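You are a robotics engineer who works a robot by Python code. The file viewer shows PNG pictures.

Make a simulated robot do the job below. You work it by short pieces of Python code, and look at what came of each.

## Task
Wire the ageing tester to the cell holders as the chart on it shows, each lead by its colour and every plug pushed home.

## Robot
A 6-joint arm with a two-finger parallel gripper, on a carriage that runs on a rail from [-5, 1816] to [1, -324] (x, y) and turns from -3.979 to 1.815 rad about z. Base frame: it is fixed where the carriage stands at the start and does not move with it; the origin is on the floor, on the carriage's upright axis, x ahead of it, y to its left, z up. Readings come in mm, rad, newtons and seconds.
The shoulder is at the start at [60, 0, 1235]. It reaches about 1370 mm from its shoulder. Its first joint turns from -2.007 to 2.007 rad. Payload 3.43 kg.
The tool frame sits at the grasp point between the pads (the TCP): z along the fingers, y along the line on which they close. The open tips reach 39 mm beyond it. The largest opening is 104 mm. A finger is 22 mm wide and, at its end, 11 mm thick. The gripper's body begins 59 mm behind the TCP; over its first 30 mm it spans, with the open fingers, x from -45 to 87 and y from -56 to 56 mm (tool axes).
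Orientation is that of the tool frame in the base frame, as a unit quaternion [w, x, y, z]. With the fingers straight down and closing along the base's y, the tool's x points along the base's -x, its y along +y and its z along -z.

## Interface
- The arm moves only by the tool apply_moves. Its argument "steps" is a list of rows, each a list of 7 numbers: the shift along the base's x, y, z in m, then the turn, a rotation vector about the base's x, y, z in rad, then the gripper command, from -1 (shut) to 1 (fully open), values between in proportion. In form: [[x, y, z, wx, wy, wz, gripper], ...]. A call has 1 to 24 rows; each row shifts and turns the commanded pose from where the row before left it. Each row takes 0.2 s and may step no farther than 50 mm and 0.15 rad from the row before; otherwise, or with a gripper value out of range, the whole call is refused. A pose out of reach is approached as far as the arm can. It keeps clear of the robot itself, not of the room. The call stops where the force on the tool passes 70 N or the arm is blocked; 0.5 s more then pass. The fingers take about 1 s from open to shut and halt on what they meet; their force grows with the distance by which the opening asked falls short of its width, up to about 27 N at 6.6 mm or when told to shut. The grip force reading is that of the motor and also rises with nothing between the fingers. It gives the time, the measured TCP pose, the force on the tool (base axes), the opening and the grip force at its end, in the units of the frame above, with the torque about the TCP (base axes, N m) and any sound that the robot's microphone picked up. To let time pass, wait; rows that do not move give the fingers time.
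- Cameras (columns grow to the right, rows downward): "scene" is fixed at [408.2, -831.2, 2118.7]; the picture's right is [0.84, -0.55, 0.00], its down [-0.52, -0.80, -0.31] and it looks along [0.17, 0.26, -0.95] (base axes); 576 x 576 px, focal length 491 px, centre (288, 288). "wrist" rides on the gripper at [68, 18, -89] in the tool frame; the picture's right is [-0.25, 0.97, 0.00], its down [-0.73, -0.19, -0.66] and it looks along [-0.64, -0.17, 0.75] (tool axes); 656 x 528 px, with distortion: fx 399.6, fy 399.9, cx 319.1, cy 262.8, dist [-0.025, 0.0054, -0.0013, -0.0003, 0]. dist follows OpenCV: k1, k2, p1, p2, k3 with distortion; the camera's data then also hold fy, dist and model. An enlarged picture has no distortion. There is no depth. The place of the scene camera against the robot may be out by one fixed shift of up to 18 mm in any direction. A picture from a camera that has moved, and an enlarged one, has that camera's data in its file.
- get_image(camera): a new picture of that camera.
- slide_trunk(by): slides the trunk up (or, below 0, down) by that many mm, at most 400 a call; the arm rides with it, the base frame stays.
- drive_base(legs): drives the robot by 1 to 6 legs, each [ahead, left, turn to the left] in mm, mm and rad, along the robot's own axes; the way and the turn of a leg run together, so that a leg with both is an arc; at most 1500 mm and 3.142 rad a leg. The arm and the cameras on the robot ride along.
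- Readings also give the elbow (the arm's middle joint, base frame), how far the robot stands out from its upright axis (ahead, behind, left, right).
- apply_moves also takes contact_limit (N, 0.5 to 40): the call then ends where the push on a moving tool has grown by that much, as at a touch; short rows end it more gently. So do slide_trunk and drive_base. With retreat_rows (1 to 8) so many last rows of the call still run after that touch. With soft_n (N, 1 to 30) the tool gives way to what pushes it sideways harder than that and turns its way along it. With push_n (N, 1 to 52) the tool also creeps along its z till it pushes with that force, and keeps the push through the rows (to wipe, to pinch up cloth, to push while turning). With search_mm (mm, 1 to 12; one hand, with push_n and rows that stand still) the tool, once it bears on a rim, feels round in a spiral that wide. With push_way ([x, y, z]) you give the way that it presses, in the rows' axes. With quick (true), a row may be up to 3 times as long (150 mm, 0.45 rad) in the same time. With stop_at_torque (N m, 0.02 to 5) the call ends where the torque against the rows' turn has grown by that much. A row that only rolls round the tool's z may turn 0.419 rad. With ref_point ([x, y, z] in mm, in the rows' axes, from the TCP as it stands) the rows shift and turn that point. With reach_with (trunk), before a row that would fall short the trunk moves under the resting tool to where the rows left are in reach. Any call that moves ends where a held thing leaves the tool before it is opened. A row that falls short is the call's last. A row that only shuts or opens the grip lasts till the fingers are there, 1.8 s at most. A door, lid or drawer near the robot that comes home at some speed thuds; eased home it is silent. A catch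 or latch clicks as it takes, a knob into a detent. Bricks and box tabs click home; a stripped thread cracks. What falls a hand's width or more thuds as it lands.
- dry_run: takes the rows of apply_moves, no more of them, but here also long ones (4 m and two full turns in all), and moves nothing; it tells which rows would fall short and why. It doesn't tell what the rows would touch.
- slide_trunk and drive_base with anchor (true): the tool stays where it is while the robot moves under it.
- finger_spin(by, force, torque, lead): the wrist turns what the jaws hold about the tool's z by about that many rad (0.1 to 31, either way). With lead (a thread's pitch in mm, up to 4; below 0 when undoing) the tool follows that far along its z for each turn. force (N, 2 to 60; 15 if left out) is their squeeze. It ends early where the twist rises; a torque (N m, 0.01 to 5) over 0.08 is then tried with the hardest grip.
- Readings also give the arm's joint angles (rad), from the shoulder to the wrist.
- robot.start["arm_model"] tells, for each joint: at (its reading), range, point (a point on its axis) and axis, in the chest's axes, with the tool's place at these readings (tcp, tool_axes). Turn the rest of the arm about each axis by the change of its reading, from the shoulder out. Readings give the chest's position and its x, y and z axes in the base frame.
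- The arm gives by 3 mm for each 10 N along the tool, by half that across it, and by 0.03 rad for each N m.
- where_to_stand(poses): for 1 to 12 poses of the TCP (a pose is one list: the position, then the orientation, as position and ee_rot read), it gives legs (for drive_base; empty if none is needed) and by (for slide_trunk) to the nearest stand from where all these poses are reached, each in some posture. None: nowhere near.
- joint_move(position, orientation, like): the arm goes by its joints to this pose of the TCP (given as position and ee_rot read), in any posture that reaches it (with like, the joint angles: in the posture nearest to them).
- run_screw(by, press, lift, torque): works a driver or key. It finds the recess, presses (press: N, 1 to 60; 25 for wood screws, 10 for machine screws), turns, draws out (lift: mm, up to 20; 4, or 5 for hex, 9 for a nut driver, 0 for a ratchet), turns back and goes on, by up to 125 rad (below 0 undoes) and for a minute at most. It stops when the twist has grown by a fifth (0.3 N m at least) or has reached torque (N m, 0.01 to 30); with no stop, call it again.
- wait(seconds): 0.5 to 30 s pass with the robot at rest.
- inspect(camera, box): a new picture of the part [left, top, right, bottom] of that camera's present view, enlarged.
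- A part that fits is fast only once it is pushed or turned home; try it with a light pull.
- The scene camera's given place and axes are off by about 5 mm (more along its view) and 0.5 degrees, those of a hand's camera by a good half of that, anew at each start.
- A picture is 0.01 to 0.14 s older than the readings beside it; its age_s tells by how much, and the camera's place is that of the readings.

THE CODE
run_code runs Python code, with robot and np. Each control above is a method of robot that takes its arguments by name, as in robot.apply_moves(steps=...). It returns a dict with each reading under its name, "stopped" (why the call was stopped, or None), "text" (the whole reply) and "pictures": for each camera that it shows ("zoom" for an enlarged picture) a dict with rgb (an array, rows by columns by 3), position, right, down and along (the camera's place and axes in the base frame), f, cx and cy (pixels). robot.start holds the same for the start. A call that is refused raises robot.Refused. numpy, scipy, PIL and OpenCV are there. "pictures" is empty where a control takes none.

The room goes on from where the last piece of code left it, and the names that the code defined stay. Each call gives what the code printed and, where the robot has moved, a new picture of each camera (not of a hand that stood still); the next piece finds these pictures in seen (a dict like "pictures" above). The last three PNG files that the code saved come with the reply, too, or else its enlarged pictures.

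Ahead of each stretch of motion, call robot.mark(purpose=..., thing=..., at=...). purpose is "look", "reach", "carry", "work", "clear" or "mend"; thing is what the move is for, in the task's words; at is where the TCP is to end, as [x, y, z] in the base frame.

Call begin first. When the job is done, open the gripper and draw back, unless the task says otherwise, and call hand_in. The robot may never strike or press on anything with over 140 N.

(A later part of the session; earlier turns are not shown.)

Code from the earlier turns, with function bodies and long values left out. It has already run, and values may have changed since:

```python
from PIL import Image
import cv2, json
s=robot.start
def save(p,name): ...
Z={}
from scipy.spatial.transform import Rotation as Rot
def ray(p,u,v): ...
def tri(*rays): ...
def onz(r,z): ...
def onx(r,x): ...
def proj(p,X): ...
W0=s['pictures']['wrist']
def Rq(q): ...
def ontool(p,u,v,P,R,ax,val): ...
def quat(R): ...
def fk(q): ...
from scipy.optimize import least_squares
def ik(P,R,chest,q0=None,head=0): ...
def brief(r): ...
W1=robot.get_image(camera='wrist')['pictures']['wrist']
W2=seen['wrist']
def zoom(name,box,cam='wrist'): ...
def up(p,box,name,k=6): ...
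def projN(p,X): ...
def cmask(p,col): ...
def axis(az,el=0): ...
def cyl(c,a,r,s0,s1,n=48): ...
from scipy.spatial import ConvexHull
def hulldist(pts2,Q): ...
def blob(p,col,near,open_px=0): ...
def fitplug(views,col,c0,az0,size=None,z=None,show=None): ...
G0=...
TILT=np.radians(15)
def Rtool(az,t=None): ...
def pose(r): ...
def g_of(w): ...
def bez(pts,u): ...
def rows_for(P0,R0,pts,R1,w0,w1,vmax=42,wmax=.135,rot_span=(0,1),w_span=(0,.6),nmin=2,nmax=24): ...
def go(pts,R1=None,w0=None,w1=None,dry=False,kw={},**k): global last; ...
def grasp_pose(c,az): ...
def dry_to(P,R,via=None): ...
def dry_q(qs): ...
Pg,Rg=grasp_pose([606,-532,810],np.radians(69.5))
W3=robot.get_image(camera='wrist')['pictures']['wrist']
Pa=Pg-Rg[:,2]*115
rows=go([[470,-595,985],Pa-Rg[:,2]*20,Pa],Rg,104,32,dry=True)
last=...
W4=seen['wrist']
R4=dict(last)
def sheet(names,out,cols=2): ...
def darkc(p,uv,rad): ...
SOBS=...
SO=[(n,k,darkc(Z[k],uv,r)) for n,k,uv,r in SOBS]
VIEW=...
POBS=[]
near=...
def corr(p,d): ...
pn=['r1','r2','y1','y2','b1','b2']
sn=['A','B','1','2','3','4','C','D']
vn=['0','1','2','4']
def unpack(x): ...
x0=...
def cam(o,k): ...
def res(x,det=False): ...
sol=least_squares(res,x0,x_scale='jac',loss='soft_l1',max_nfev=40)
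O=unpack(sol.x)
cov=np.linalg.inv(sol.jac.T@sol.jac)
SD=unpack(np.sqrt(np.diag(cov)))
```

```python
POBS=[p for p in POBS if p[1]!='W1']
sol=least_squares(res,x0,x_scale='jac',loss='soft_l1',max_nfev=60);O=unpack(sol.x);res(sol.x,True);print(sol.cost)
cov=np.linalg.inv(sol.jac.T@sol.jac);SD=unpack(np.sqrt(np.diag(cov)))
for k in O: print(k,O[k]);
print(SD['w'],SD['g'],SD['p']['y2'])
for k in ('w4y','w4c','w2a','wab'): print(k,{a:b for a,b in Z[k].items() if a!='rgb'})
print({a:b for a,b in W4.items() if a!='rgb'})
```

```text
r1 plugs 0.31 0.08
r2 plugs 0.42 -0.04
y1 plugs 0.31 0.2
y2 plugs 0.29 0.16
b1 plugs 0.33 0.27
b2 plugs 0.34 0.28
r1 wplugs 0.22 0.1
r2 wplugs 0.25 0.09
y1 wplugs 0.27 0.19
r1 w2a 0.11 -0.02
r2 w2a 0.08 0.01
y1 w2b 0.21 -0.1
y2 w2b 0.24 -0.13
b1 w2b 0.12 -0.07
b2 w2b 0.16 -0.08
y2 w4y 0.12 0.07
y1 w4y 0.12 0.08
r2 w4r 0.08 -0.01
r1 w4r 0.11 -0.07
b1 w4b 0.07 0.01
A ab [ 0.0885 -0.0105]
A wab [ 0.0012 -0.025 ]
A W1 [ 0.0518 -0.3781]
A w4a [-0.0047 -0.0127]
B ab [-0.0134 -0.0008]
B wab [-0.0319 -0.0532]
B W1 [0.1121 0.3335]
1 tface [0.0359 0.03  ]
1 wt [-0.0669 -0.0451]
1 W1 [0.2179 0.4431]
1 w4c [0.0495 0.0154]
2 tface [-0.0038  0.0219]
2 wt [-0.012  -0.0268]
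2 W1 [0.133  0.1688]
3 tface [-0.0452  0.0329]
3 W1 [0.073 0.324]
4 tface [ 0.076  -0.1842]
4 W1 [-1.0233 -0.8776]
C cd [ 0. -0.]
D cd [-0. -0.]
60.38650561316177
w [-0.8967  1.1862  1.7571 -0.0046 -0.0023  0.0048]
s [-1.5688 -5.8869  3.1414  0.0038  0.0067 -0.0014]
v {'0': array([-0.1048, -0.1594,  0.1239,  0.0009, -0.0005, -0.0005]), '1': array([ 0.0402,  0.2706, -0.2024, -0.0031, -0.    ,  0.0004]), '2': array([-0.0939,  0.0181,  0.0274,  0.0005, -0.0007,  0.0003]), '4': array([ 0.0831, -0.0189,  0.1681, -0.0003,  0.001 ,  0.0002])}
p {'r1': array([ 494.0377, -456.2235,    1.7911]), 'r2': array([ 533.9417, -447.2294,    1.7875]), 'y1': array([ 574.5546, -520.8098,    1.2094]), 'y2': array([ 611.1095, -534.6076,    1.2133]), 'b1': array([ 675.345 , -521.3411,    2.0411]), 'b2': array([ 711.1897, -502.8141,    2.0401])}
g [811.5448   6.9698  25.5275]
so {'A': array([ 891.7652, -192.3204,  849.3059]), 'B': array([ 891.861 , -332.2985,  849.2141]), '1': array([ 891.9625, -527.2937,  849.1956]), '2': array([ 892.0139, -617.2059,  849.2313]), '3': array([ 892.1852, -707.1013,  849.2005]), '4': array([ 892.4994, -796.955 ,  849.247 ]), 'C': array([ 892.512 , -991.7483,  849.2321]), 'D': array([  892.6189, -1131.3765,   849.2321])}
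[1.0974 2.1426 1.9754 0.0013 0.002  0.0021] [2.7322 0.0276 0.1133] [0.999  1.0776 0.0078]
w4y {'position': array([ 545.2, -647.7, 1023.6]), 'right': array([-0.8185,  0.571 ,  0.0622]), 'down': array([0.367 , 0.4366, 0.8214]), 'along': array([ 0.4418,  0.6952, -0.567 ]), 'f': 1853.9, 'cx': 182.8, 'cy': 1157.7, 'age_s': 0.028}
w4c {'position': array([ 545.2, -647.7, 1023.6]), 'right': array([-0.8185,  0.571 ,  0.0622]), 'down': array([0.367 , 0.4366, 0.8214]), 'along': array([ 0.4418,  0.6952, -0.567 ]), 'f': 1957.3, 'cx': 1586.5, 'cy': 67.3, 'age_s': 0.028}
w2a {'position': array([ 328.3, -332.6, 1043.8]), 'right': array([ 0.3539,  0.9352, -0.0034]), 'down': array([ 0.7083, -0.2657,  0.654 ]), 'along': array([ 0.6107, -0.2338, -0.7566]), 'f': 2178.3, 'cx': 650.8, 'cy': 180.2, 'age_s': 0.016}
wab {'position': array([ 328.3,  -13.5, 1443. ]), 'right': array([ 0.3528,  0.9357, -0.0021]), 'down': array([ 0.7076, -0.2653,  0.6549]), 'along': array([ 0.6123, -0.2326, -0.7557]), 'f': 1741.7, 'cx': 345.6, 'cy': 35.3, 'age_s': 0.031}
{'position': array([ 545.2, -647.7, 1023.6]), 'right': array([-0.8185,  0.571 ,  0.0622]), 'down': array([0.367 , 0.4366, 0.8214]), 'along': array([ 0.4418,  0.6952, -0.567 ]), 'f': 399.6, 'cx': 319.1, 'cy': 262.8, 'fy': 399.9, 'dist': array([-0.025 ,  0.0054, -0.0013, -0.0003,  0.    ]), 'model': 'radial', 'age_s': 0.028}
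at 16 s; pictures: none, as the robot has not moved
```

```python
WC=O['w'].copy()
P4,Rm4=pose(R4)
def camtool(p,r,d=None):
    P,R=pose(r);q=corr(p,WC if d is None else d)
    return R.T@(q['position']-P), R.T@np.column_stack([q['right'],q['down'],q['along']])
for p,r in [(W0,s),(W4,R4)]:
    print(camtool(p,r,np.zeros(6))[0],camtool(p,r)[0])
for uv in [(156,134),(209,262),(429,68)]:
    print(uv,ontool(corr(Z['w4f'],WC),*uv,P4,Rm4,2,39),ontool(corr(Z['w4f'],np.zeros(6)),*uv,P4,Rm4,2,39))
for uv in [(171,188),(197,233),(480,111),(481,173)]:
    print(uv,ontool(corr(W0,WC),*uv,P0:=np.array(s['position']),Rq(s['ee_rot']).as_matrix(),2,39))
for uv in [(436,127),(208,296),(510,515),(185,492)]:
    print(uv,ontool(corr(Z['w4f'],WC),*uv,P4,Rm4,2,33))
```

```text
[ 66.2596  17.0163 -89.0109] [ 64.5035  15.633  -88.4622]
[ 68.014   15.6034 -89.7335] [ 66.2574  14.221  -89.184 ]
(156, 134) [  0.1484 -24.6694  39.    ] [  2.1953 -23.0528  39.    ]
(209, 262) [-23.9505 -24.5531  39.    ] [-21.8673 -22.7772  39.    ]
(429, 68) [ 0.1565 15.4309 39.    ] [ 2.4158 17.1229 39.    ]
(171, 188) [  5.4442 -55.7919  39.    ]
(197, 233) [-15.7771 -55.8285  39.    ]
(480, 111) [ 5.4582 53.5056 39.    ]
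(481, 173) [-17.4556  53.7903  39.    ]
(436, 127) [-5.663 14.778 33.   ]
(208, 296) [-26.0577 -24.997   33.    ]
(510, 515) [-93.0548  14.2572  33.    ]
(185, 492) [-70.2506 -44.2105  33.    ]
at 16 s; pictures: none, as the robot has not moved
```

```python
Ps,Rs=pose(s)
for nm,p,P,R,L in [('open',W0,Ps,Rs,[((171,188),1),((197,233),-1),((81,351),1),((131,398),-1),((480,111),1),((481,173),-1),((595,256),1),((578,326),-1)]),
                   ('33',W4,P4,Rm4,[((261.5,183),1),((282.5,233),-1),((211,379),1),((261,428),-1),((371.5,157),1),((415,374),1)])]:
    for uv,sg in L: print(nm,uv,ontool(corr(p,WC),*uv,P,R,0,10.5*sg))
zoom('w4g',[130,330,330,490]);zoom('w4h',[350,300,530,444])
up(W0,(40,170,220,470),'w0l.png',3)
```

```text
open (171, 188) [ 10.5    -49.6775  28.0885]
open (197, 233) [-10.5    -51.1311  30.6215]
open (81, 351) [ 10.5    -50.7058 -37.7663]
open (131, 398) [-10.5    -52.4319 -36.6483]
open (480, 111) [10.5    50.2717 28.1161]
open (481, 173) [-10.5     50.552   28.1826]
open (595, 256) [ 10.5     49.8677 -37.3773]
open (578, 326) [-10.5     50.9375 -36.027 ]
33 (261.5, 183) [ 10.5    -18.5848  19.0098]
33 (282.5, 233) [-10.5    -18.8749  20.6612]
33 (211, 379) [ 10.5    -20.5678 -49.1505]
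33 (261, 428) [-10.5    -18.9143 -48.4841]
33 (371.5, 157) [10.5    15.5075 18.6768]
33 (415, 374) [ 10.5     14.9202 -54.1317]
at 16 s; pictures: w4g.png, w4h.png, w0l.png
```

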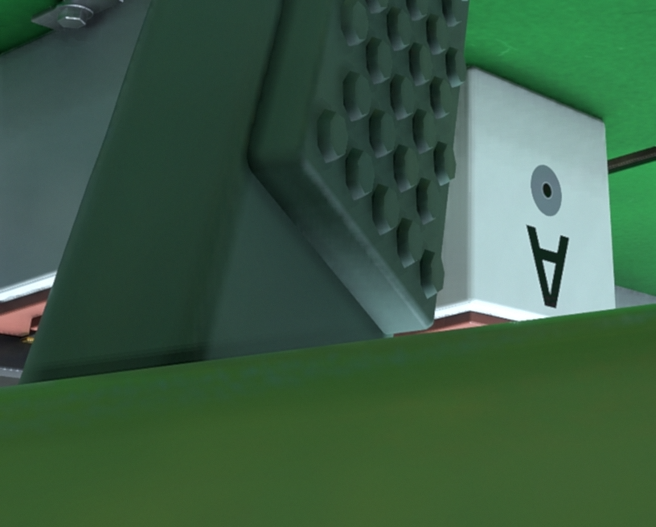

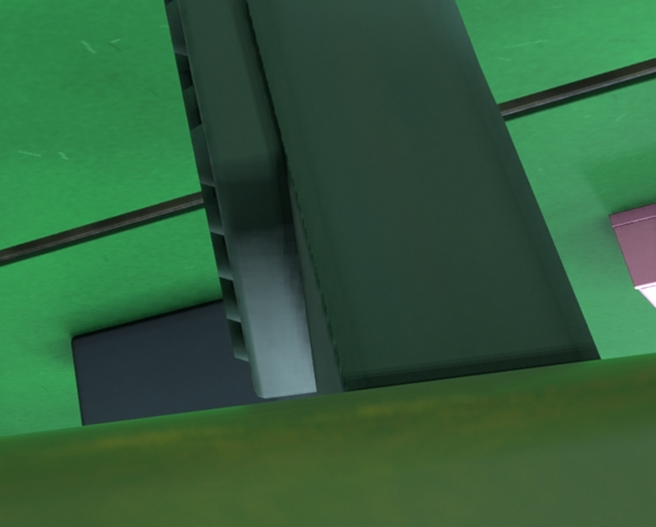

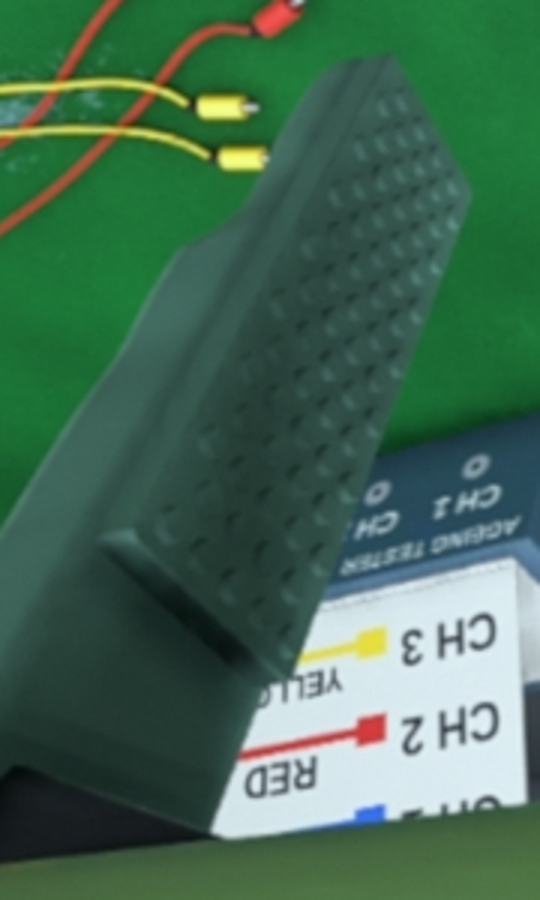

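```python
SC=O['s'].copy()
Hs=corr(Z['hand'],SC)
for nm,uv,y in [('body top -',(82,247),-56),('body top +',(207,198),-56),('body bot -',(152,343),-56),('body bot +',(272,303),-56),('tip outer -',(311,524),-63),('tip outer +',(360,503),-63),('step -',(277,479),-68),('step+',(333,457),-68),('base -',(203,378),-70),('base +',(266,355),-70)]:
    print(nm,ontool(Hs,*uv,Ps,Rs,1,y))
for nm,uv in [('box low outer',(289,189)),('box top near',(250,118)),('box top far',(226,62)),('wrist',(205,90))]:
    print(nm,[ontool(Hs,*uv,Ps,Rs,0,x) for x in (-45,-50,-55)])
for n,a,b in [('ch1',(109,159),(302,155)),('tl',(77,35),(376,262)),('bl',(49,112),(424,68)),('chart',(107,46),(357,289))]:
    print(n,tri(ray(corr(Z['tface'],SC),*a),ray(corr(Z['wt'],WC),*b)))
print([onx(ray(corr(Z['tester'],SC),233,17),x) for x in (1000,1020,1040,1060)])
zoom('now',[255,280,335,375],'scene');pass
```

```text
body top - [  20.78    -56.     -112.6298]
body top + [ -23.7082  -56.     -113.6196]
body bot - [ 19.8925 -56.     -65.4762]
body bot + [-23.8956 -56.     -63.2435]
tip outer - [  7.9396 -63.      37.0618]
tip outer + [-12.9241 -63.      36.2267]
step - [  8.3455 -68.       3.0927]
step+ [-14.2416 -68.       3.0417]
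base - [  9.7158 -70.     -56.6761]
base + [-13.7537 -70.     -56.2204]
box low outer [array([-45.    ,   6.5474, -49.1037]), array([ -50.    ,  -65.1536, -113.9058]), array([ -55.    , -136.8546, -178.7079])]
box top near [array([-45.   ,  12.238, -77.955]), array([ -50.    ,  -59.9801, -140.1353]), array([ -55.    , -132.1982, -202.3156])]
box top far [array([-45.    ,  47.9872, -72.5139]), array([ -50.    ,  -27.4795, -135.1887]), array([ -55.    , -102.9462, -197.8634])]
wrist [array([ -45.    ,  -99.4783, -188.5406]), array([ -50.    , -161.5445, -240.6718]), array([ -55.    , -223.6107, -292.803 ])]
ch1 (array([ 892.4912, -527.1625,  849.8704]), [0.57, 0.57])
tl (array([ 894.9316, -465.4636,  932.7731]), [0.91, 0.91])
bl (array([ 895.2494, -464.6379,  805.547 ]), [0.98, 0.98])
chart (array([ 906.103 , -482.7132,  935.8523]), [1.73, 1.73])
[array([1000.    , -490.9665, 1175.7039]), array([1020.    , -479.6399, 1143.7507]), array([1040.    , -468.3134, 1111.7976]), array([1060.    , -456.9869, 1079.8444])]
at 16 s; pictures: now.png
```

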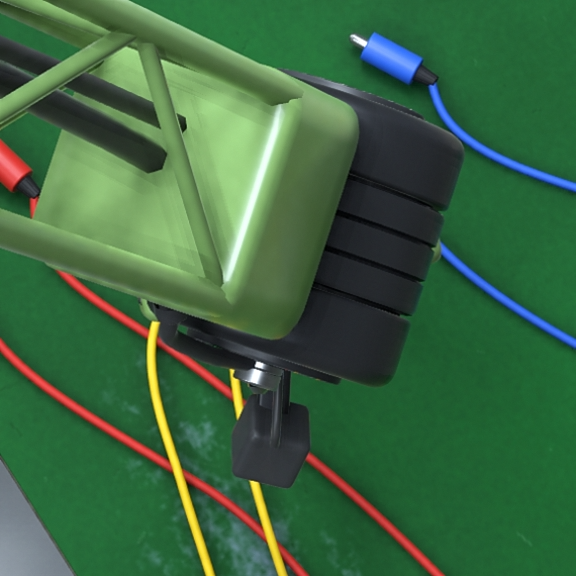

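```python
for p,pos,q in [(W0,s['position'],s['ee_rot']),(W1,[394.0,-358.2,1353.4],[-0.001,0.053,0.999,0.0]),(W2,[394.0,-358.6,954.8],[-0.001,0.053,0.999,-0.001]),(W3,[285.5,-592.1,954.4],[-0.001,0.375,0.927,0.001]),(W4,R4['position'],R4['ee_rot'])]:
    a,b=camtool(p,dict(position=pos,ee_rot=q),np.zeros(6));print(a,Rot.from_matrix(b).as_rotvec())
r=robot.get_image(camera='wrist');print(r['text']);print({a:b for a,b in r['pictures']['wrist'].items() if a!='rgb'})
```

```text
[ 66.2596  17.0163 -89.0109] [-0.5024 -0.6491  1.7375]
[ 67.7564  17.941  -88.9668] [-0.4984 -0.6475  1.7386]
[ 68.2504  18.7154 -88.9107] [-0.5001 -0.6492  1.7385]
[ 68.3714  19.0487 -87.6013] [-0.5017 -0.65    1.7367]
[ 68.014   15.6034 -89.7335] [-0.5027 -0.6485  1.7373]
taken
{'position': array([ 545.2, -647.7, 1023.6]), 'right': array([-0.8185,  0.571 ,  0.0622]), 'down': array([0.367 , 0.4366, 0.8214]), 'along': array([ 0.4418,  0.6952, -0.567 ]), 'f': 399.6, 'cx': 319.1, 'cy': 262.8, 'fy': 399.9, 'dist': array([-0.025 ,  0.0054, -0.0013, -0.0003,  0.    ]), 'model': 'radial', 'age_s': 0.028}
at 16 s; pictures: none, as the robot has not moved
```

```python
RCT0=Rot.from_rotvec([-0.5011,-0.6487,1.7376]).as_matrix();TCT0=np.array([68,18,-89.])
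wprior=RCT0.T@(np.array([67,15.85,-84.5])-TCT0);print(wprior)
def res2(x):
    o=unpack(x);r=res(x);n=6*(2+len(vn));r=r[:-n]
    return np.concatenate([r,(o['w']-np.r_[wprior,0,0,0])/np.array([1,1,1.3,.004,.004,.004]),o['s']/np.array([12,12,12,.007,.007,.007])]+[o['v'][k]/np.array([.9,.9,.9,.0015,.0015,.0015]) for k in vn])
sol2=least_squares(res2,sol.x,x_scale='jac',loss='soft_l1',max_nfev=40);O=unpack(sol2.x);print(sol2.cost)
for k in O: print(k,O[k]);
WC=O['w'].copy();SC=O['s'].copy()
RCT=RCT0@Rot.from_rotvec(WC[3:]).as_matrix();TCT=TCT0+RCT0@WC[:3];print(TCT)
def tcam(p):
    q=dict(p);q['position']=TCT.copy();q['right'],q['down'],q['along']=RCT.T;return q
def tpt(p,uv,ax,val):
    o,d=ray(tcam(p),*uv);return o+d*(val-o[ax])/d[ax]
for nm,p,L in [('open',W0,[((171,188),1),((197,233),-1),((81,351),1),((131,398),-1),((480,111),1),((481,173),-1),((595,256),1),((578,326),-1)]),
                   ('33',Z['w4f'],[((156,134),1),((209,262),-1),((429,68),1)])]:
    for uv,sg in L: print(nm,uv,tpt(p,uv,0,10.5*sg))
```

```text
[-1.8276 -1.8083  4.3889]
59.67792661731324
w [-1.4756 -1.6151  4.5597 -0.0045 -0.0008  0.0034]
s [-1.0641 -4.6982  7.6286  0.004   0.0062 -0.0033]
v {'0': array([-0.214 , -0.4351,  0.0868,  0.0009, -0.0006, -0.0006]), '1': array([ 0.1133,  0.6816, -0.246 , -0.0027,  0.    ,  0.0003]), '2': array([ 0.0794,  0.2138,  0.2095,  0.0004, -0.0005,  0.0003]), '4': array([ 0.3011, -0.2116,  0.028 , -0.0003,  0.0011,  0.0004])}
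p {'r1': array([ 494.0768, -456.1237,    1.7932]), 'r2': array([ 533.9412, -447.0504,    1.7895]), 'y1': array([ 574.6792, -520.5007,    1.2114]), 'y2': array([ 611.2434, -534.2128,    1.2152]), 'b1': array([ 675.4237, -520.819 ,    2.0431]), 'b2': array([ 711.2214, -502.2289,    2.042 ])}
g [807.661    6.966   25.5155]
so {'A': array([ 891.0831, -191.4992,  845.4137]), 'B': array([ 891.4562, -331.4265,  845.3259]), '1': array([ 891.9395, -526.3315,  845.3084]), '2': array([ 892.1714, -616.2076,  845.3323]), '3': array([ 892.5087, -706.0748,  845.3172]), '4': array([ 893.0068, -795.8723,  845.3587]), 'C': array([ 893.4055, -990.5575,  845.3424]), 'D': array([  893.7863, -1130.1063,   845.3424])}
[ 66.6617  16.1256 -84.4975]
open (171, 188) [ 10.5    -51.7206  36.7883]
open (197, 233) [-10.5    -52.4422  38.1082]
open (81, 351) [ 10.5    -52.6797 -31.7877]
open (131, 398) [-10.5    -53.6948 -31.1642]
open (480, 111) [10.5    52.3705 37.2628]
open (481, 173) [-10.5     52.2737  35.9218]
open (595, 256) [ 10.5     51.9091 -31.1777]
open (578, 326) [-10.5     52.6464 -30.3662]
33 (156, 134) [ 10.5    -16.9321  24.5505]
33 (209, 262) [-10.5    -17.0193  25.2906]
33 (429, 68) [10.5    17.1717 24.6861]
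at 16 s; pictures: none, as the robot has not moved
```

```python
ZP=807.7;GZ=17.
px,py,az=O['p']['y2']
Pg,Rg=grasp_pose([px,py,ZP],az);print(Pg)
robot.mark(purpose='reach',thing='yellow lead, first plug',at=Pg.tolist())
go([Pg-Rg[:,2]*36],Rg,32,21)
W5=robot.get_image(camera='wrist')['pictures']['wrist']
zoom('w5',[230,40,430,200]);zoom('w5f',[240,140,410,276]);pass
```

```text
[ 609.0154 -540.2124  824.1207]
{'stopped': None, 'time': 17.2, 'position': [607.1, -549.2, 860.1], 'ee_rot': [0.108, -0.568, 0.812, 0.075], 'contact_force': [-0.1, 0.2, -0.2], 'wrist_torque': [0.0, -0.01, -0.02], 'opening': 20.9, 'grip_force': 0.1, 'joint angles': [-0.236, 0.569, 0.0, 2.271, 0.71, 0.414, -2.318]}
["joints allow a turn about the tool's z of: [5.236, -0.698]"]
rows 5 err [ 1.3283 -0.253   1.2059] [ 0.0016 -0.0015  0.0055]
at 17 s; pictures: scene, wrist, w5.png, w5f.png
```

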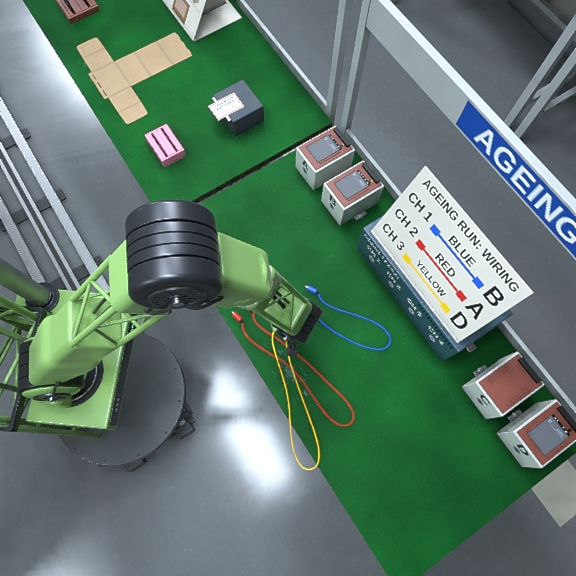

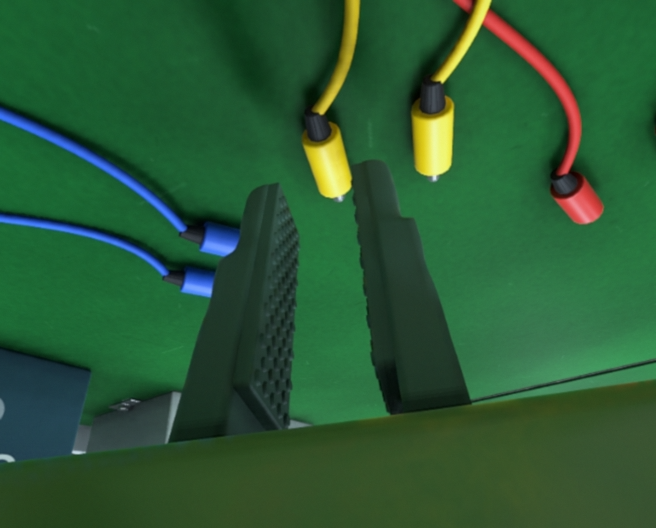

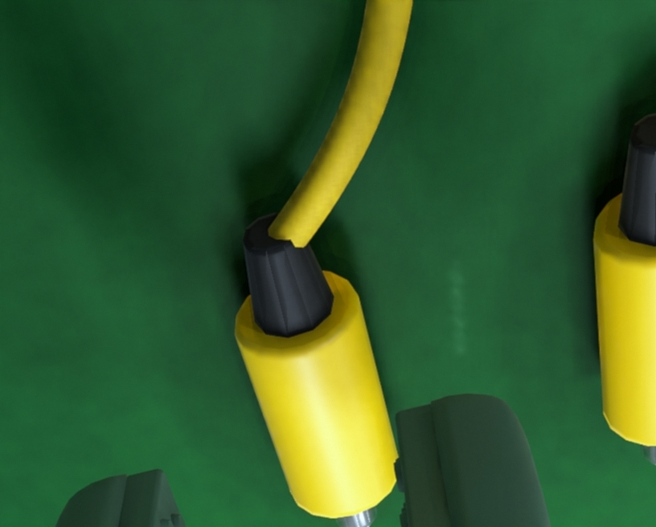

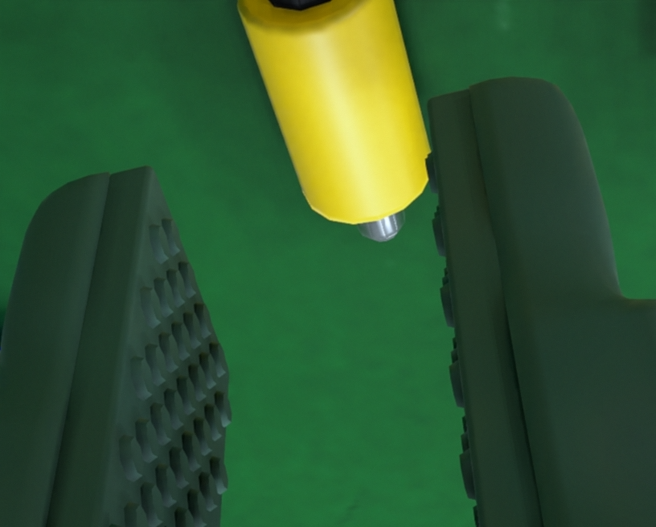

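```python
for uv,sg in [((150,166),1),((229,368),-1),((428,99),1)]: print(uv,tpt(Z['w5f'],uv,0,10.5*sg))
RP,LP=6.97,25.5
def fit_tool(p,col,c0,a0,free_el=False,fix_y=None,excl=None,op=5,vis=None):
    """plug in the tool frame from one enlarged view, size known"""
    q=tcam(p);Q=blob(p,col,projN(q,c0),op)
    H,W=p['rgb'].shape[:2];Q=Q[(Q[:,0]>2)&(Q[:,0]<W-3)&(Q[:,1]>2)&(Q[:,1]<H-3)]
    if excl is not None: Q=Q[~excl(Q)]
    e1=np.array([0,1.,0]);e2=np.cross(a0,e1)
    def mk(x):
        a=a0+e1*x[3]+e2*x[4];return x[:3],a/np.linalg.norm(a)
    def f(x):
        c,a=mk(x);e=(hulldist(projN(q,cyl(c,a,RP,-LP/2,LP/2,48)),Q)+0.5)*np.linalg.norm(c-q['position'])/q['f']
        return np.r_[e/0.15*np.sqrt(12/len(Q)),x[4]/(0.1 if free_el else 0.003),(x[1]-(0 if fix_y is None else fix_y))/(50 if fix_y is None else .3)]
    o=least_squares(f,np.r_[c0,0,0],loss='soft_l1',x_scale=[1,1,1,.05,.05]);c,a=mk(o.x)
    if vis:
        im=np.asarray(p['rgb']).astype(np.uint8).copy()
        for M in (cyl(c,a,RP,-LP/2,LP/2),cyl(c,a,2,LP/2,LP/2+9)):
            pts=projN(q,M);h=ConvexHull(pts);cv2.polylines(im,[(pts[h.vertices]*16).astype(np.int32)],True,(255,0,255),1,cv2.LINE_AA,4)
        Image.fromarray(im).save(vis)
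    return c,a,o.x[3:],np.sqrt(np.mean(o.fun[:-2]**2))*0.15/np.sqrt(12/len(Q))
A0=np.array([-np.cos(TILT),0,np.sin(TILT)])
c,a,ang,rms=fit_tool(Z['w5'],'y',np.array([-2,0,53.]),A0,vis='fit.png');print(c,a,ang,rms)
P,R=pose(last);print(P+R@c)
q=corr(Z['w5'],WC);print(q['position']-R@TCT)
```

```text
(150, 166) [ 10.5    -11.0983  22.3012]
(229, 368) [-10.5    -10.9254  22.8276]
(428, 99) [10.5    11.1618 22.425 ]
[-2.7056  1.6117 54.8773] [-0.9658 -0.0061  0.2592] [-0.0061 -0.0004] 0.09068221843085744
[ 611.4346 -532.7666  807.8258]
[ 606.2592 -550.1245  859.141 ]
at 17 s; pictures: fit.png
```

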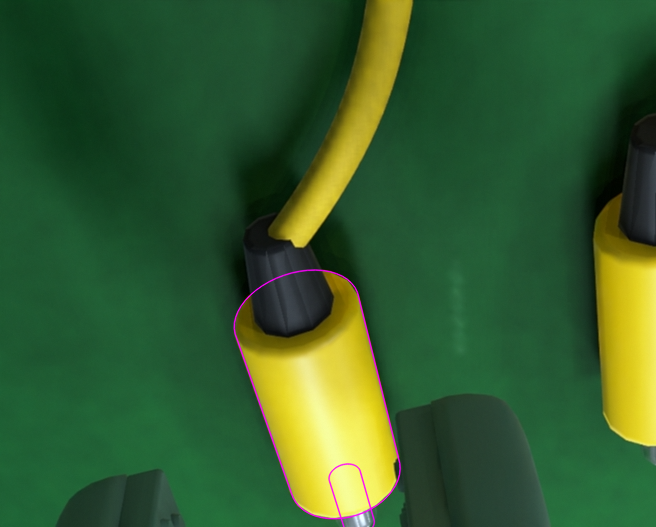

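```python
CG=np.array([-2,0,19.8])
P,R=pose(last);d=c-CG;print(d)
def trow(R,v,w,rv=(0,0,0)): return [*map(float,R@np.array(v,float)/1000),*map(float,rv),g_of(w)]
rows=[trow(R,[d[0],d[1],12],21),trow(R,[0,0,d[2]-12-6],21),trow(R,[0,0,3],21)]+[trow(R,[0,0,1],21)]*5
last=robot.apply_moves(steps=rows,contact_limit=3);brief(last);print(R.T@(pose(last)[0]-P))
zoom('w6',[230,120,430,280]);pass
```

```text
[-0.7056  1.6117 35.0773]
{'stopped': "stopped in row 8: the force on the tool changed by as much as was asked; the commanded pose now lies on the row's line, as far along as the tool got", 'time': 20.0, 'position': [608.0, -539.5, 826.1], 'ee_rot': [0.108, -0.568, 0.812, 0.075], 'contact_force': [0.3, 0.0, 0.2], 'wrist_torque': [0.05, -0.01, -0.01], 'opening': 20.6, 'grip_force': 0.1, 'joint angles': [-0.253, 0.618, 0.0, 2.29, 0.84, 0.361, -2.44]}
["joints allow a turn about the tool's z of: [5.411, -0.524]", "stopped in row 8: the force on the tool changed by as much as was asked; the commanded pose now lies on the row's line, as far along as the tool got"]
[-0.2281  2.5121 35.278 ]
at 20 s; pictures: scene, wrist, w6.png
```

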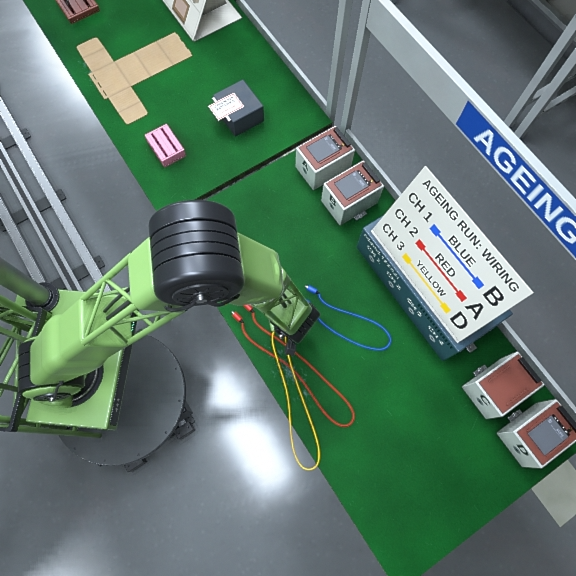

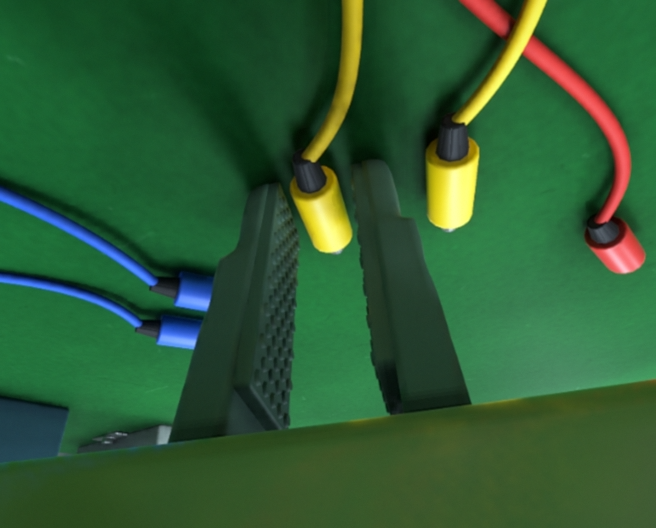

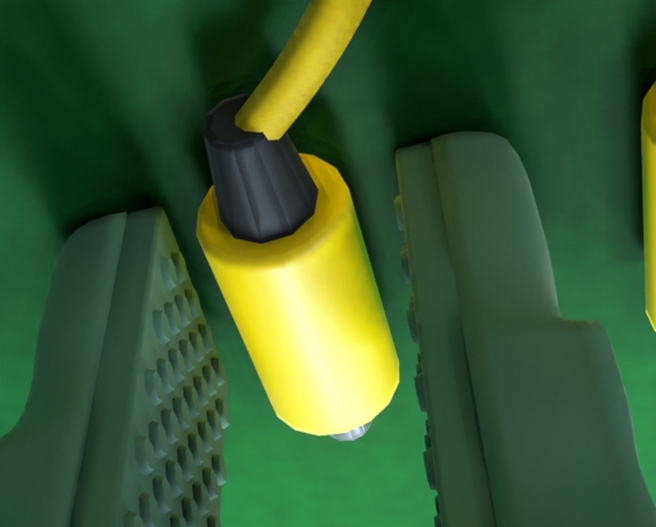

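```python
print(fit_tool(Z['w6'],'y',CG,A0))
last=robot.apply_moves(steps=[[0,0,0,0,0,0,-1]]);brief(last)
zoom('w7',[230,120,430,280])
print(fit_tool(Z['w7'],'y',CG,A0,vis='fit.png'))
print(fit_tool(Z['w7'],'y',CG,A0,free_el=True))
```

```text
(array([-1.9211, -0.5595, 20.6925]), array([-0.9658, -0.006 ,  0.2591]), array([-0.006 , -0.0003]), np.float64(0.06736041483510091))
{'stopped': None, 'time': 20.8, 'position': [608.0, -539.5, 826.0], 'ee_rot': [0.108, -0.568, 0.812, 0.075], 'contact_force': [1.0, -0.5, -0.1], 'wrist_torque': [-0.01, -0.02, 0.0], 'opening': 13.5, 'grip_force': 27.2, 'joint angles': [-0.253, 0.618, 0.0, 2.29, 0.84, 0.36, -2.44]}
['mean force: [0.14, -0.32, 0.17]', "joints allow a turn about the tool's z of: [5.411, -0.524]"]
(array([-4.4211, -1.8771, 25.6266]), array([-0.9626, -0.0819,  0.2582]), array([-0.0821, -0.0002]), np.float64(0.5904623031085122))
(array([-4.1211, -1.7912, 25.1441]), array([-0.9581, -0.0833,  0.2741]), array([-0.0836, -0.0168]), np.float64(0.5897167007258817))
at 21 s; pictures: scene, wrist, w7.png, fit.png
```

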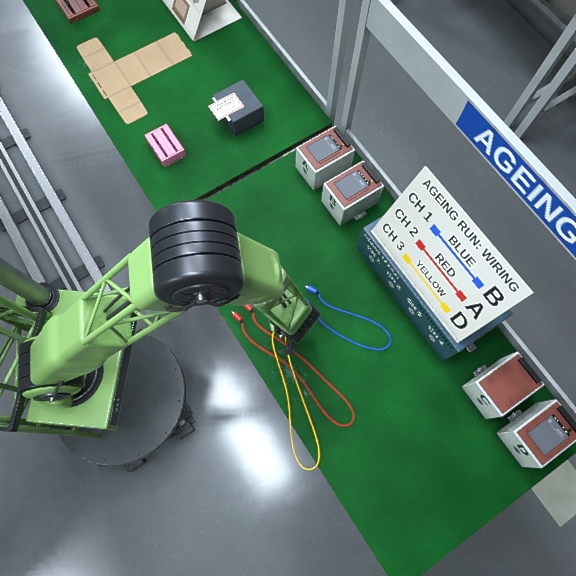

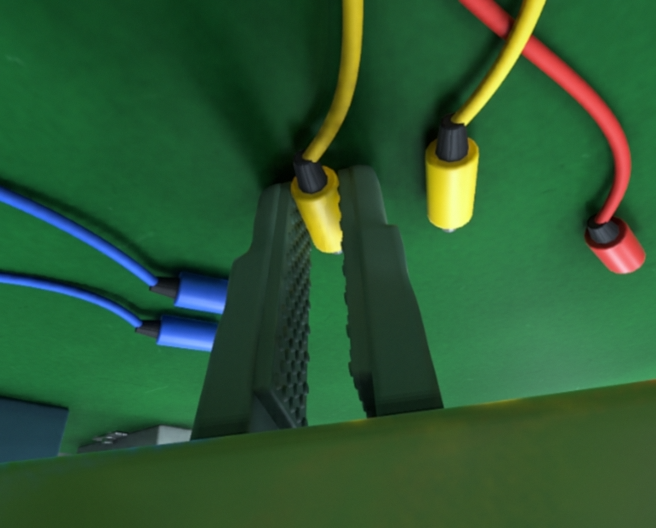

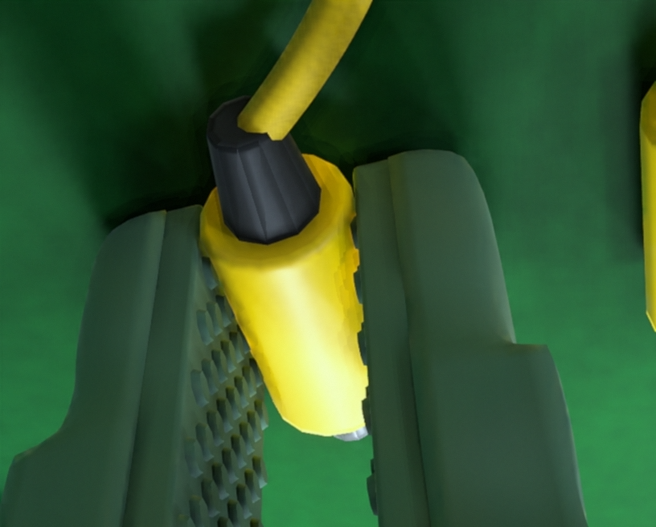

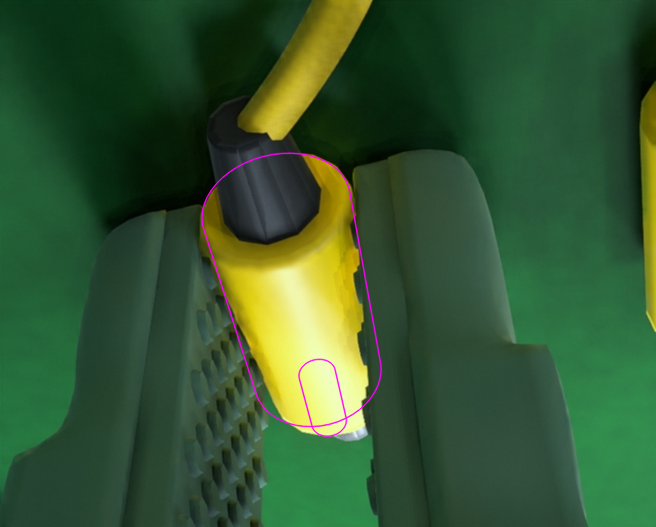

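```python
from scipy.ndimage import map_coordinates, gaussian_filter
def edge_pts(p,uv,r0,r1,n=72,sign=0):
    a=gaussian_filter(np.asarray(p['rgb']).astype(float).mean(2),0.8);out=[]
    for th in np.linspace(0,2*np.pi,n,endpoint=False):
        rr=np.arange(r0,r1,0.25);u=uv[0]+rr*np.cos(th);v=uv[1]+rr*np.sin(th)
        g=np.gradient(map_coordinates(a,[v,u],order=1,mode='nearest'));g=np.abs(g) if sign==0 else g*sign
        i=np.argmax(g);w=g[max(0,i-6):i+7].clip(0);r=(w*rr[max(0,i-6):i+7]).sum()/(w.sum()+1e-9)
        out.append([uv[0]+r*np.cos(th),uv[1]+r*np.sin(th)])
    return np.array(out)
for k,n,uv,r0,r1,rin in [('w4c','1',(270,272),42,90,(10,23)),('w4a','A',(305,286),24,62,(6,20))]:
    q=corr(Z[k],WC+O['v']['4']);X=O['so'][n]
    for a,b,sg in ((r0,r1,0),(*rin,1)):
        E=edge_pts(Z[k],uv,a,b,sign=sg);Y=np.array([onx(ray(q,*e),X[0]) for e in E])[:,1:]
        o=least_squares(lambda x:np.linalg.norm(Y-x[:2],axis=1)-x[2],[X[1],X[2],8],loss='soft_l1',f_scale=.1);print(k,o.x,X,np.std(o.fun))
CT=np.array([-1.9,-0.2,20.7]);PINL=9.0
def tcp_for(sock,gap,R,ct=None,at=A0,dy=0,dz=0):
    ct=CT if ct is None else ct
    return np.array(sock)+np.array([-gap,dy,dz])-R@(ct+at*(LP/2+PINL))
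RI=Rtool(0)
PD=tcp_for(O['so']['D'],45,RI,dy=15,dz=3);print(PD)
P,R=pose(last)
ptsD=[P+[0,0,130],[770,-640,1010],[800,-880,1000],PD+[-15,70,50],PD]
print([bez([P]+ptsD,u).round() for u in np.linspace(0,1,11)])
rows=go(ptsD,RI,0,0,dry=True,rot_span=(.08,.85))
```

```text
w4c [-526.5207  845.4673   11.1283] [ 891.9395 -526.3315  845.3084] 0.03569658274423002
w4c [-526.3593  845.307     3.1947] [ 891.9395 -526.3315  845.3084] 0.03165132202860282
w4a [-191.9535  845.467    11.0571] [ 891.0831 -191.4992  845.4137] 0.05468184417052198
w4a [-191.4779  845.3938    3.1176] [ 891.0831 -191.4992  845.4137] 0.04805718688160719
[  819.8435 -1114.9063   867.8453]
[array([ 608., -540.,  826.]), array([ 621., -550.,  884.]), array([ 652., -581.,  926.]), array([ 690., -631.,  955.]), array([ 726., -697.,  971.]), array([ 756., -774.,  974.]), array([ 779., -856.,  966.]), array([ 795., -937.,  948.]), array([  806., -1010.,   923.]), array([  813., -1071.,   895.]), array([  820., -1115.,   868.])]
20 every row is in reach
at 21 s; pictures: scene, wrist
```

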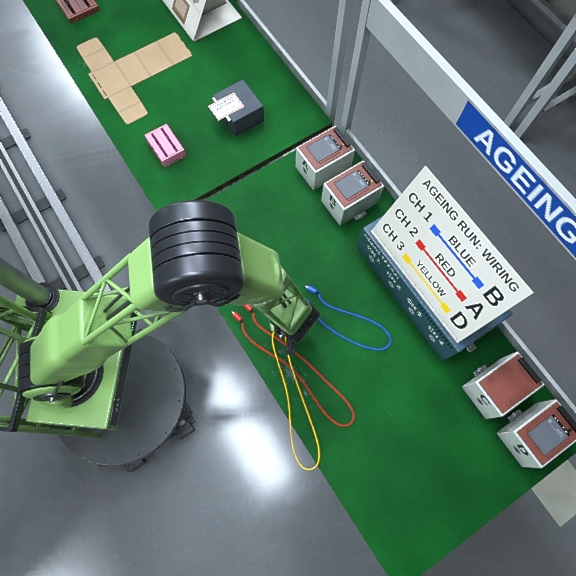

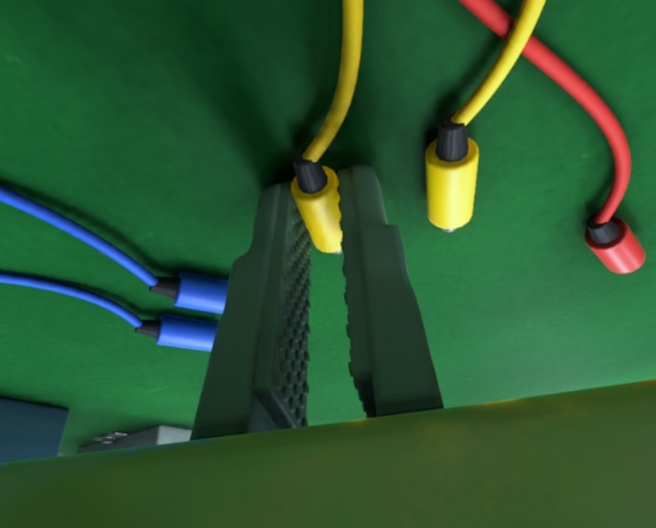

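```python
robot.mark(purpose='carry',thing='yellow lead, first plug to holder D',at=tcp_for(O['so']['D'],0,RI).tolist())
go(ptsD,RI,0,0,rot_span=(.08,.85),vmax=36)
zoom('d1',[230,140,430,400]);pass
```

```text
{'stopped': None, 'time': 25.7, 'position': [820.1, -1114.2, 867.2], 'ee_rot': [0.13, 0.002, 0.992, 0.003], 'contact_force': [-0.5, 0.2, 0.9], 'wrist_torque': [-0.02, 0.01, 0.02], 'opening': 13.5, 'grip_force': 27.2, 'joint angles': [0.148, 1.031, 0.0, 1.026, 0.241, 0.922, -0.941]}
["joints allow a turn about the tool's z of: [3.84, -1.92]"]
rows 22 err [ 0.2565  0.7063 -0.6453] [ 0.0065  0.0012 -0.0032]
at 26 s; pictures: scene, wrist, d1.png
```

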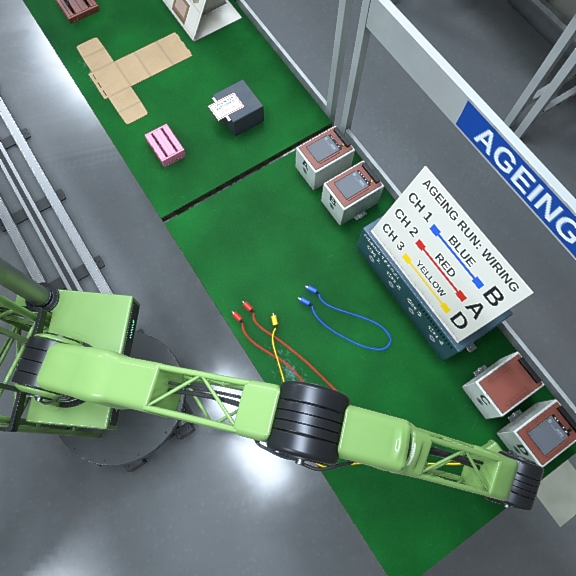

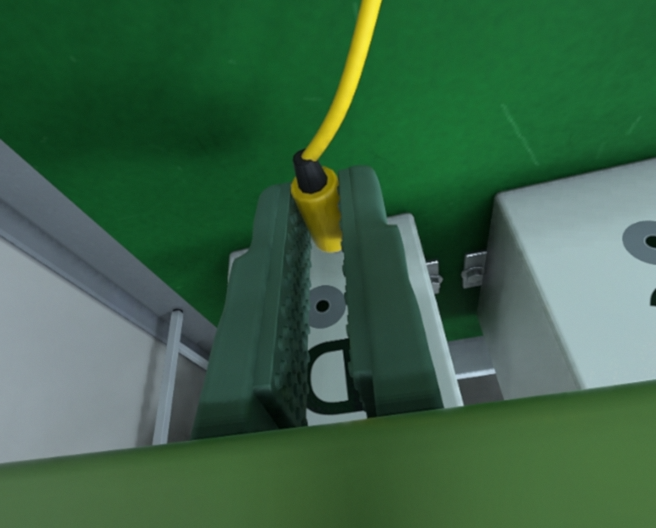

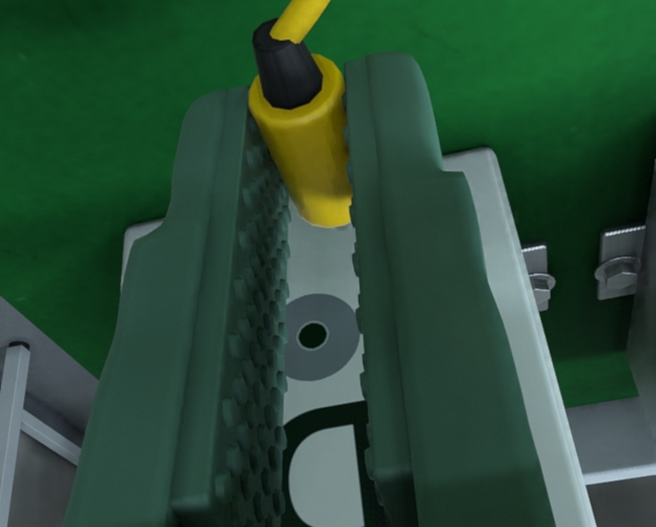

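```python
zoom('d1p',[230,120,430,280]);zoom('d1s',[270,262,380,350])
sheet(['w7','d1p'],'cmp.png')
RING=11.1;HOLE=3.15
def hole_uv(p,guess,rad): return darkc(p,darkc(p,guess,rad*2),rad*1.15)
def socket_tool(p,R,guess,vis=None):
    """socket centre in the tool frame; face normal is base x"""
    q=tcam(p);n=R.T@np.array([1.,0,0]);e1=R.T@np.array([0,1.,0]);e2=R.T@np.array([0,0,1.])
    rp=HOLE*p['f']/np.linalg.norm(guess-TCT)
    uv=hole_uv(p,projN(q,guess),rp);o,d=ray(q,*uv)
    X=o+d*((guess-o)@n)/(d@n)
    a=gaussian_filter(np.asarray(p['rgb']).astype(float).mean(2),0.8)
    rgb=np.asarray(p['rgb']).astype(float)
    pts=[];rs=[]
    for th in np.linspace(0,2*np.pi,90,endpoint=False):
        rr=np.arange(8.5,13.5,.02);U=projN(q,X+np.outer(rr,e1*np.cos(th)+e2*np.sin(th)))
        g=np.abs(np.gradient(map_coordinates(a,[U[:,1],U[:,0]],order=1,mode='nearest')));i=np.argmax(g)
        lo,hi=max(0,i-10),i+11;r=(g[lo:hi]*rr[lo:hi]).sum()/(g[lo:hi].sum()+1e-9);rs.append([r*np.cos(th),r*np.sin(th)])
    rs=np.array(rs);best=None
    rad=np.linalg.norm(rs,axis=1);r0=max(np.arange(9.5,12.7,.05),key=lambda r:(np.abs(rad-r)<.3).sum())
    m=np.abs(rad-r0)<.5
    f=least_squares(lambda x:np.linalg.norm(rs[m]-x[:2],axis=1)-x[2],[0,0,r0],loss='cauchy',f_scale=.05)
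    Xs=o+(X-o)*RING/f.x[2]
    if vis:
        im=rgb.astype(np.uint8).copy()
        for r_ in (RING,HOLE):
            U=projN(q,Xs+r_*np.array([e1*np.cos(t)+e2*np.sin(t) for t in np.linspace(0,6.283,60)]));cv2.polylines(im,[(U*16).astype(np.int32)],True,(255,0,255),1,cv2.LINE_AA,4)
        Image.fromarray(im).save(vis)
    print('ring fit',f.x,m.sum(),'on prior plane',X)
    return Xs
P,R=pose(last);gs=R.T@(O['so']['D']-P);print('guess',gs)
Xs=socket_tool(Z['d1s'],R,gs,'sock.png');print(Xs,P+R@Xs,corr(Z['d1s'],WC)['position']+R@(Xs-TCT))
```

```text
guess [-65.6413 -15.8125  40.0203]
ring fit [-0.053   0.0579 11.0618] 56 on prior plane [-65.4118 -16.9178  40.8944]
[-65.8682 -17.032   41.3277] [  894.3386 -1131.3197   844.1298] [  893.6216 -1132.2637   844.7453]
at 26 s; pictures: d1s.png, cmp.png, sock.png
```

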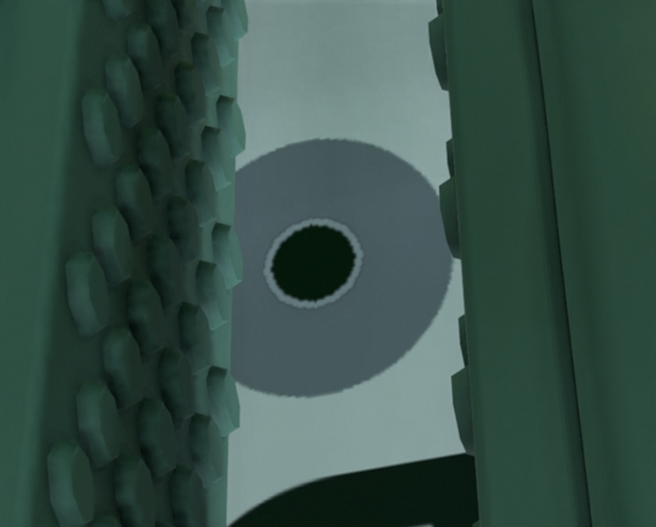

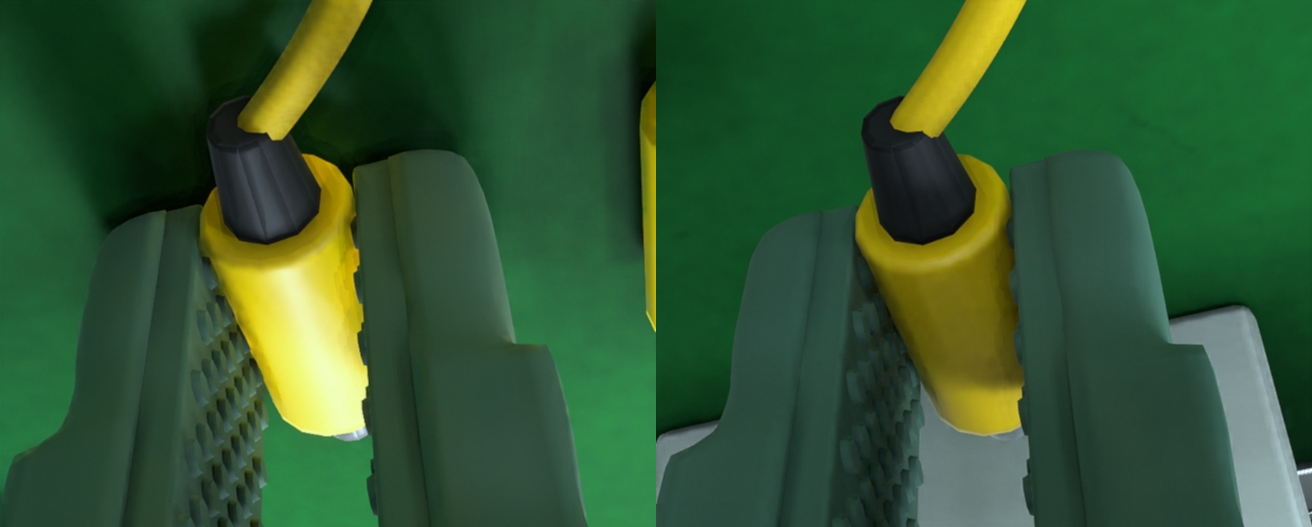

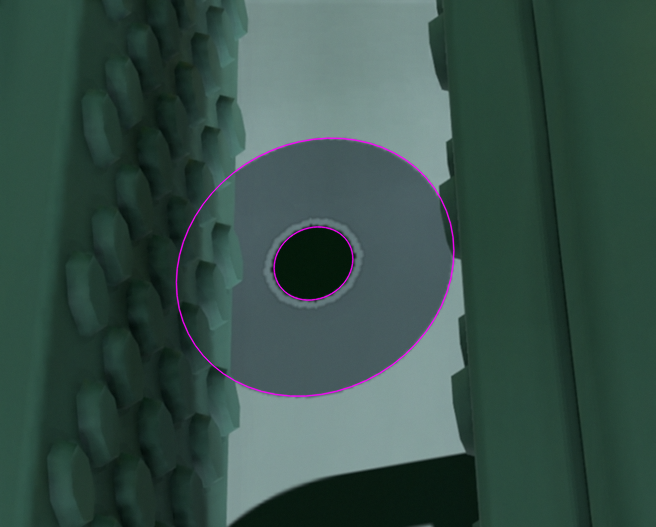

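```python
TIP=CT+A0*(LP/2+PINL)
P,R=pose(last);D=R@(Xs-TIP);print(D)
T=P+D-[4,0,0]
go([P+D*[.25,.6,.6],T-[14,0,0],T],None,0,0,vmax=14)
p=zoom('d2',[250,170,410,330])
def overlay(p,R,Xs,name):
    q=tcam(p);im=np.asarray(p['rgb']).astype(np.uint8).copy();e1=R.T@np.array([0,1.,0]);e2=R.T@np.array([0,0,1.])
    for r_ in (RING,HOLE):
        U=projN(q,Xs+r_*np.array([e1*np.cos(t)+e2*np.sin(t) for t in np.linspace(0,6.283,60)]));cv2.polylines(im,[(U*16).astype(np.int32)],True,(255,0,255),1,cv2.LINE_AA,4)
    Image.fromarray(im).save(name)
overlay(p,pose(last)[1],TIP+4*A0,'ov.png')
```

```text
[ 45.3196 -16.9539  -3.5317]
{'stopped': None, 'time': 27.4, 'position': [861.0, -1131.9, 864.2], 'ee_rot': [0.133, 0.001, 0.991, 0.001], 'contact_force': [-0.2, -0.1, -0.9], 'wrist_torque': [-0.02, 0.01, 0.0], 'opening': 13.5, 'grip_force': 27.1, 'joint angles': [0.133, 1.112, 0.0, 0.838, 0.223, 1.018, -0.895]}
["joints allow a turn about the tool's z of: [3.84, -2.094]"]
rows 6 err [-0.4196 -0.7461  0.5317] [-0.0042 -0.0062  0.0014]
at 27 s; pictures: scene, wrist, d2.png, ov.png
```

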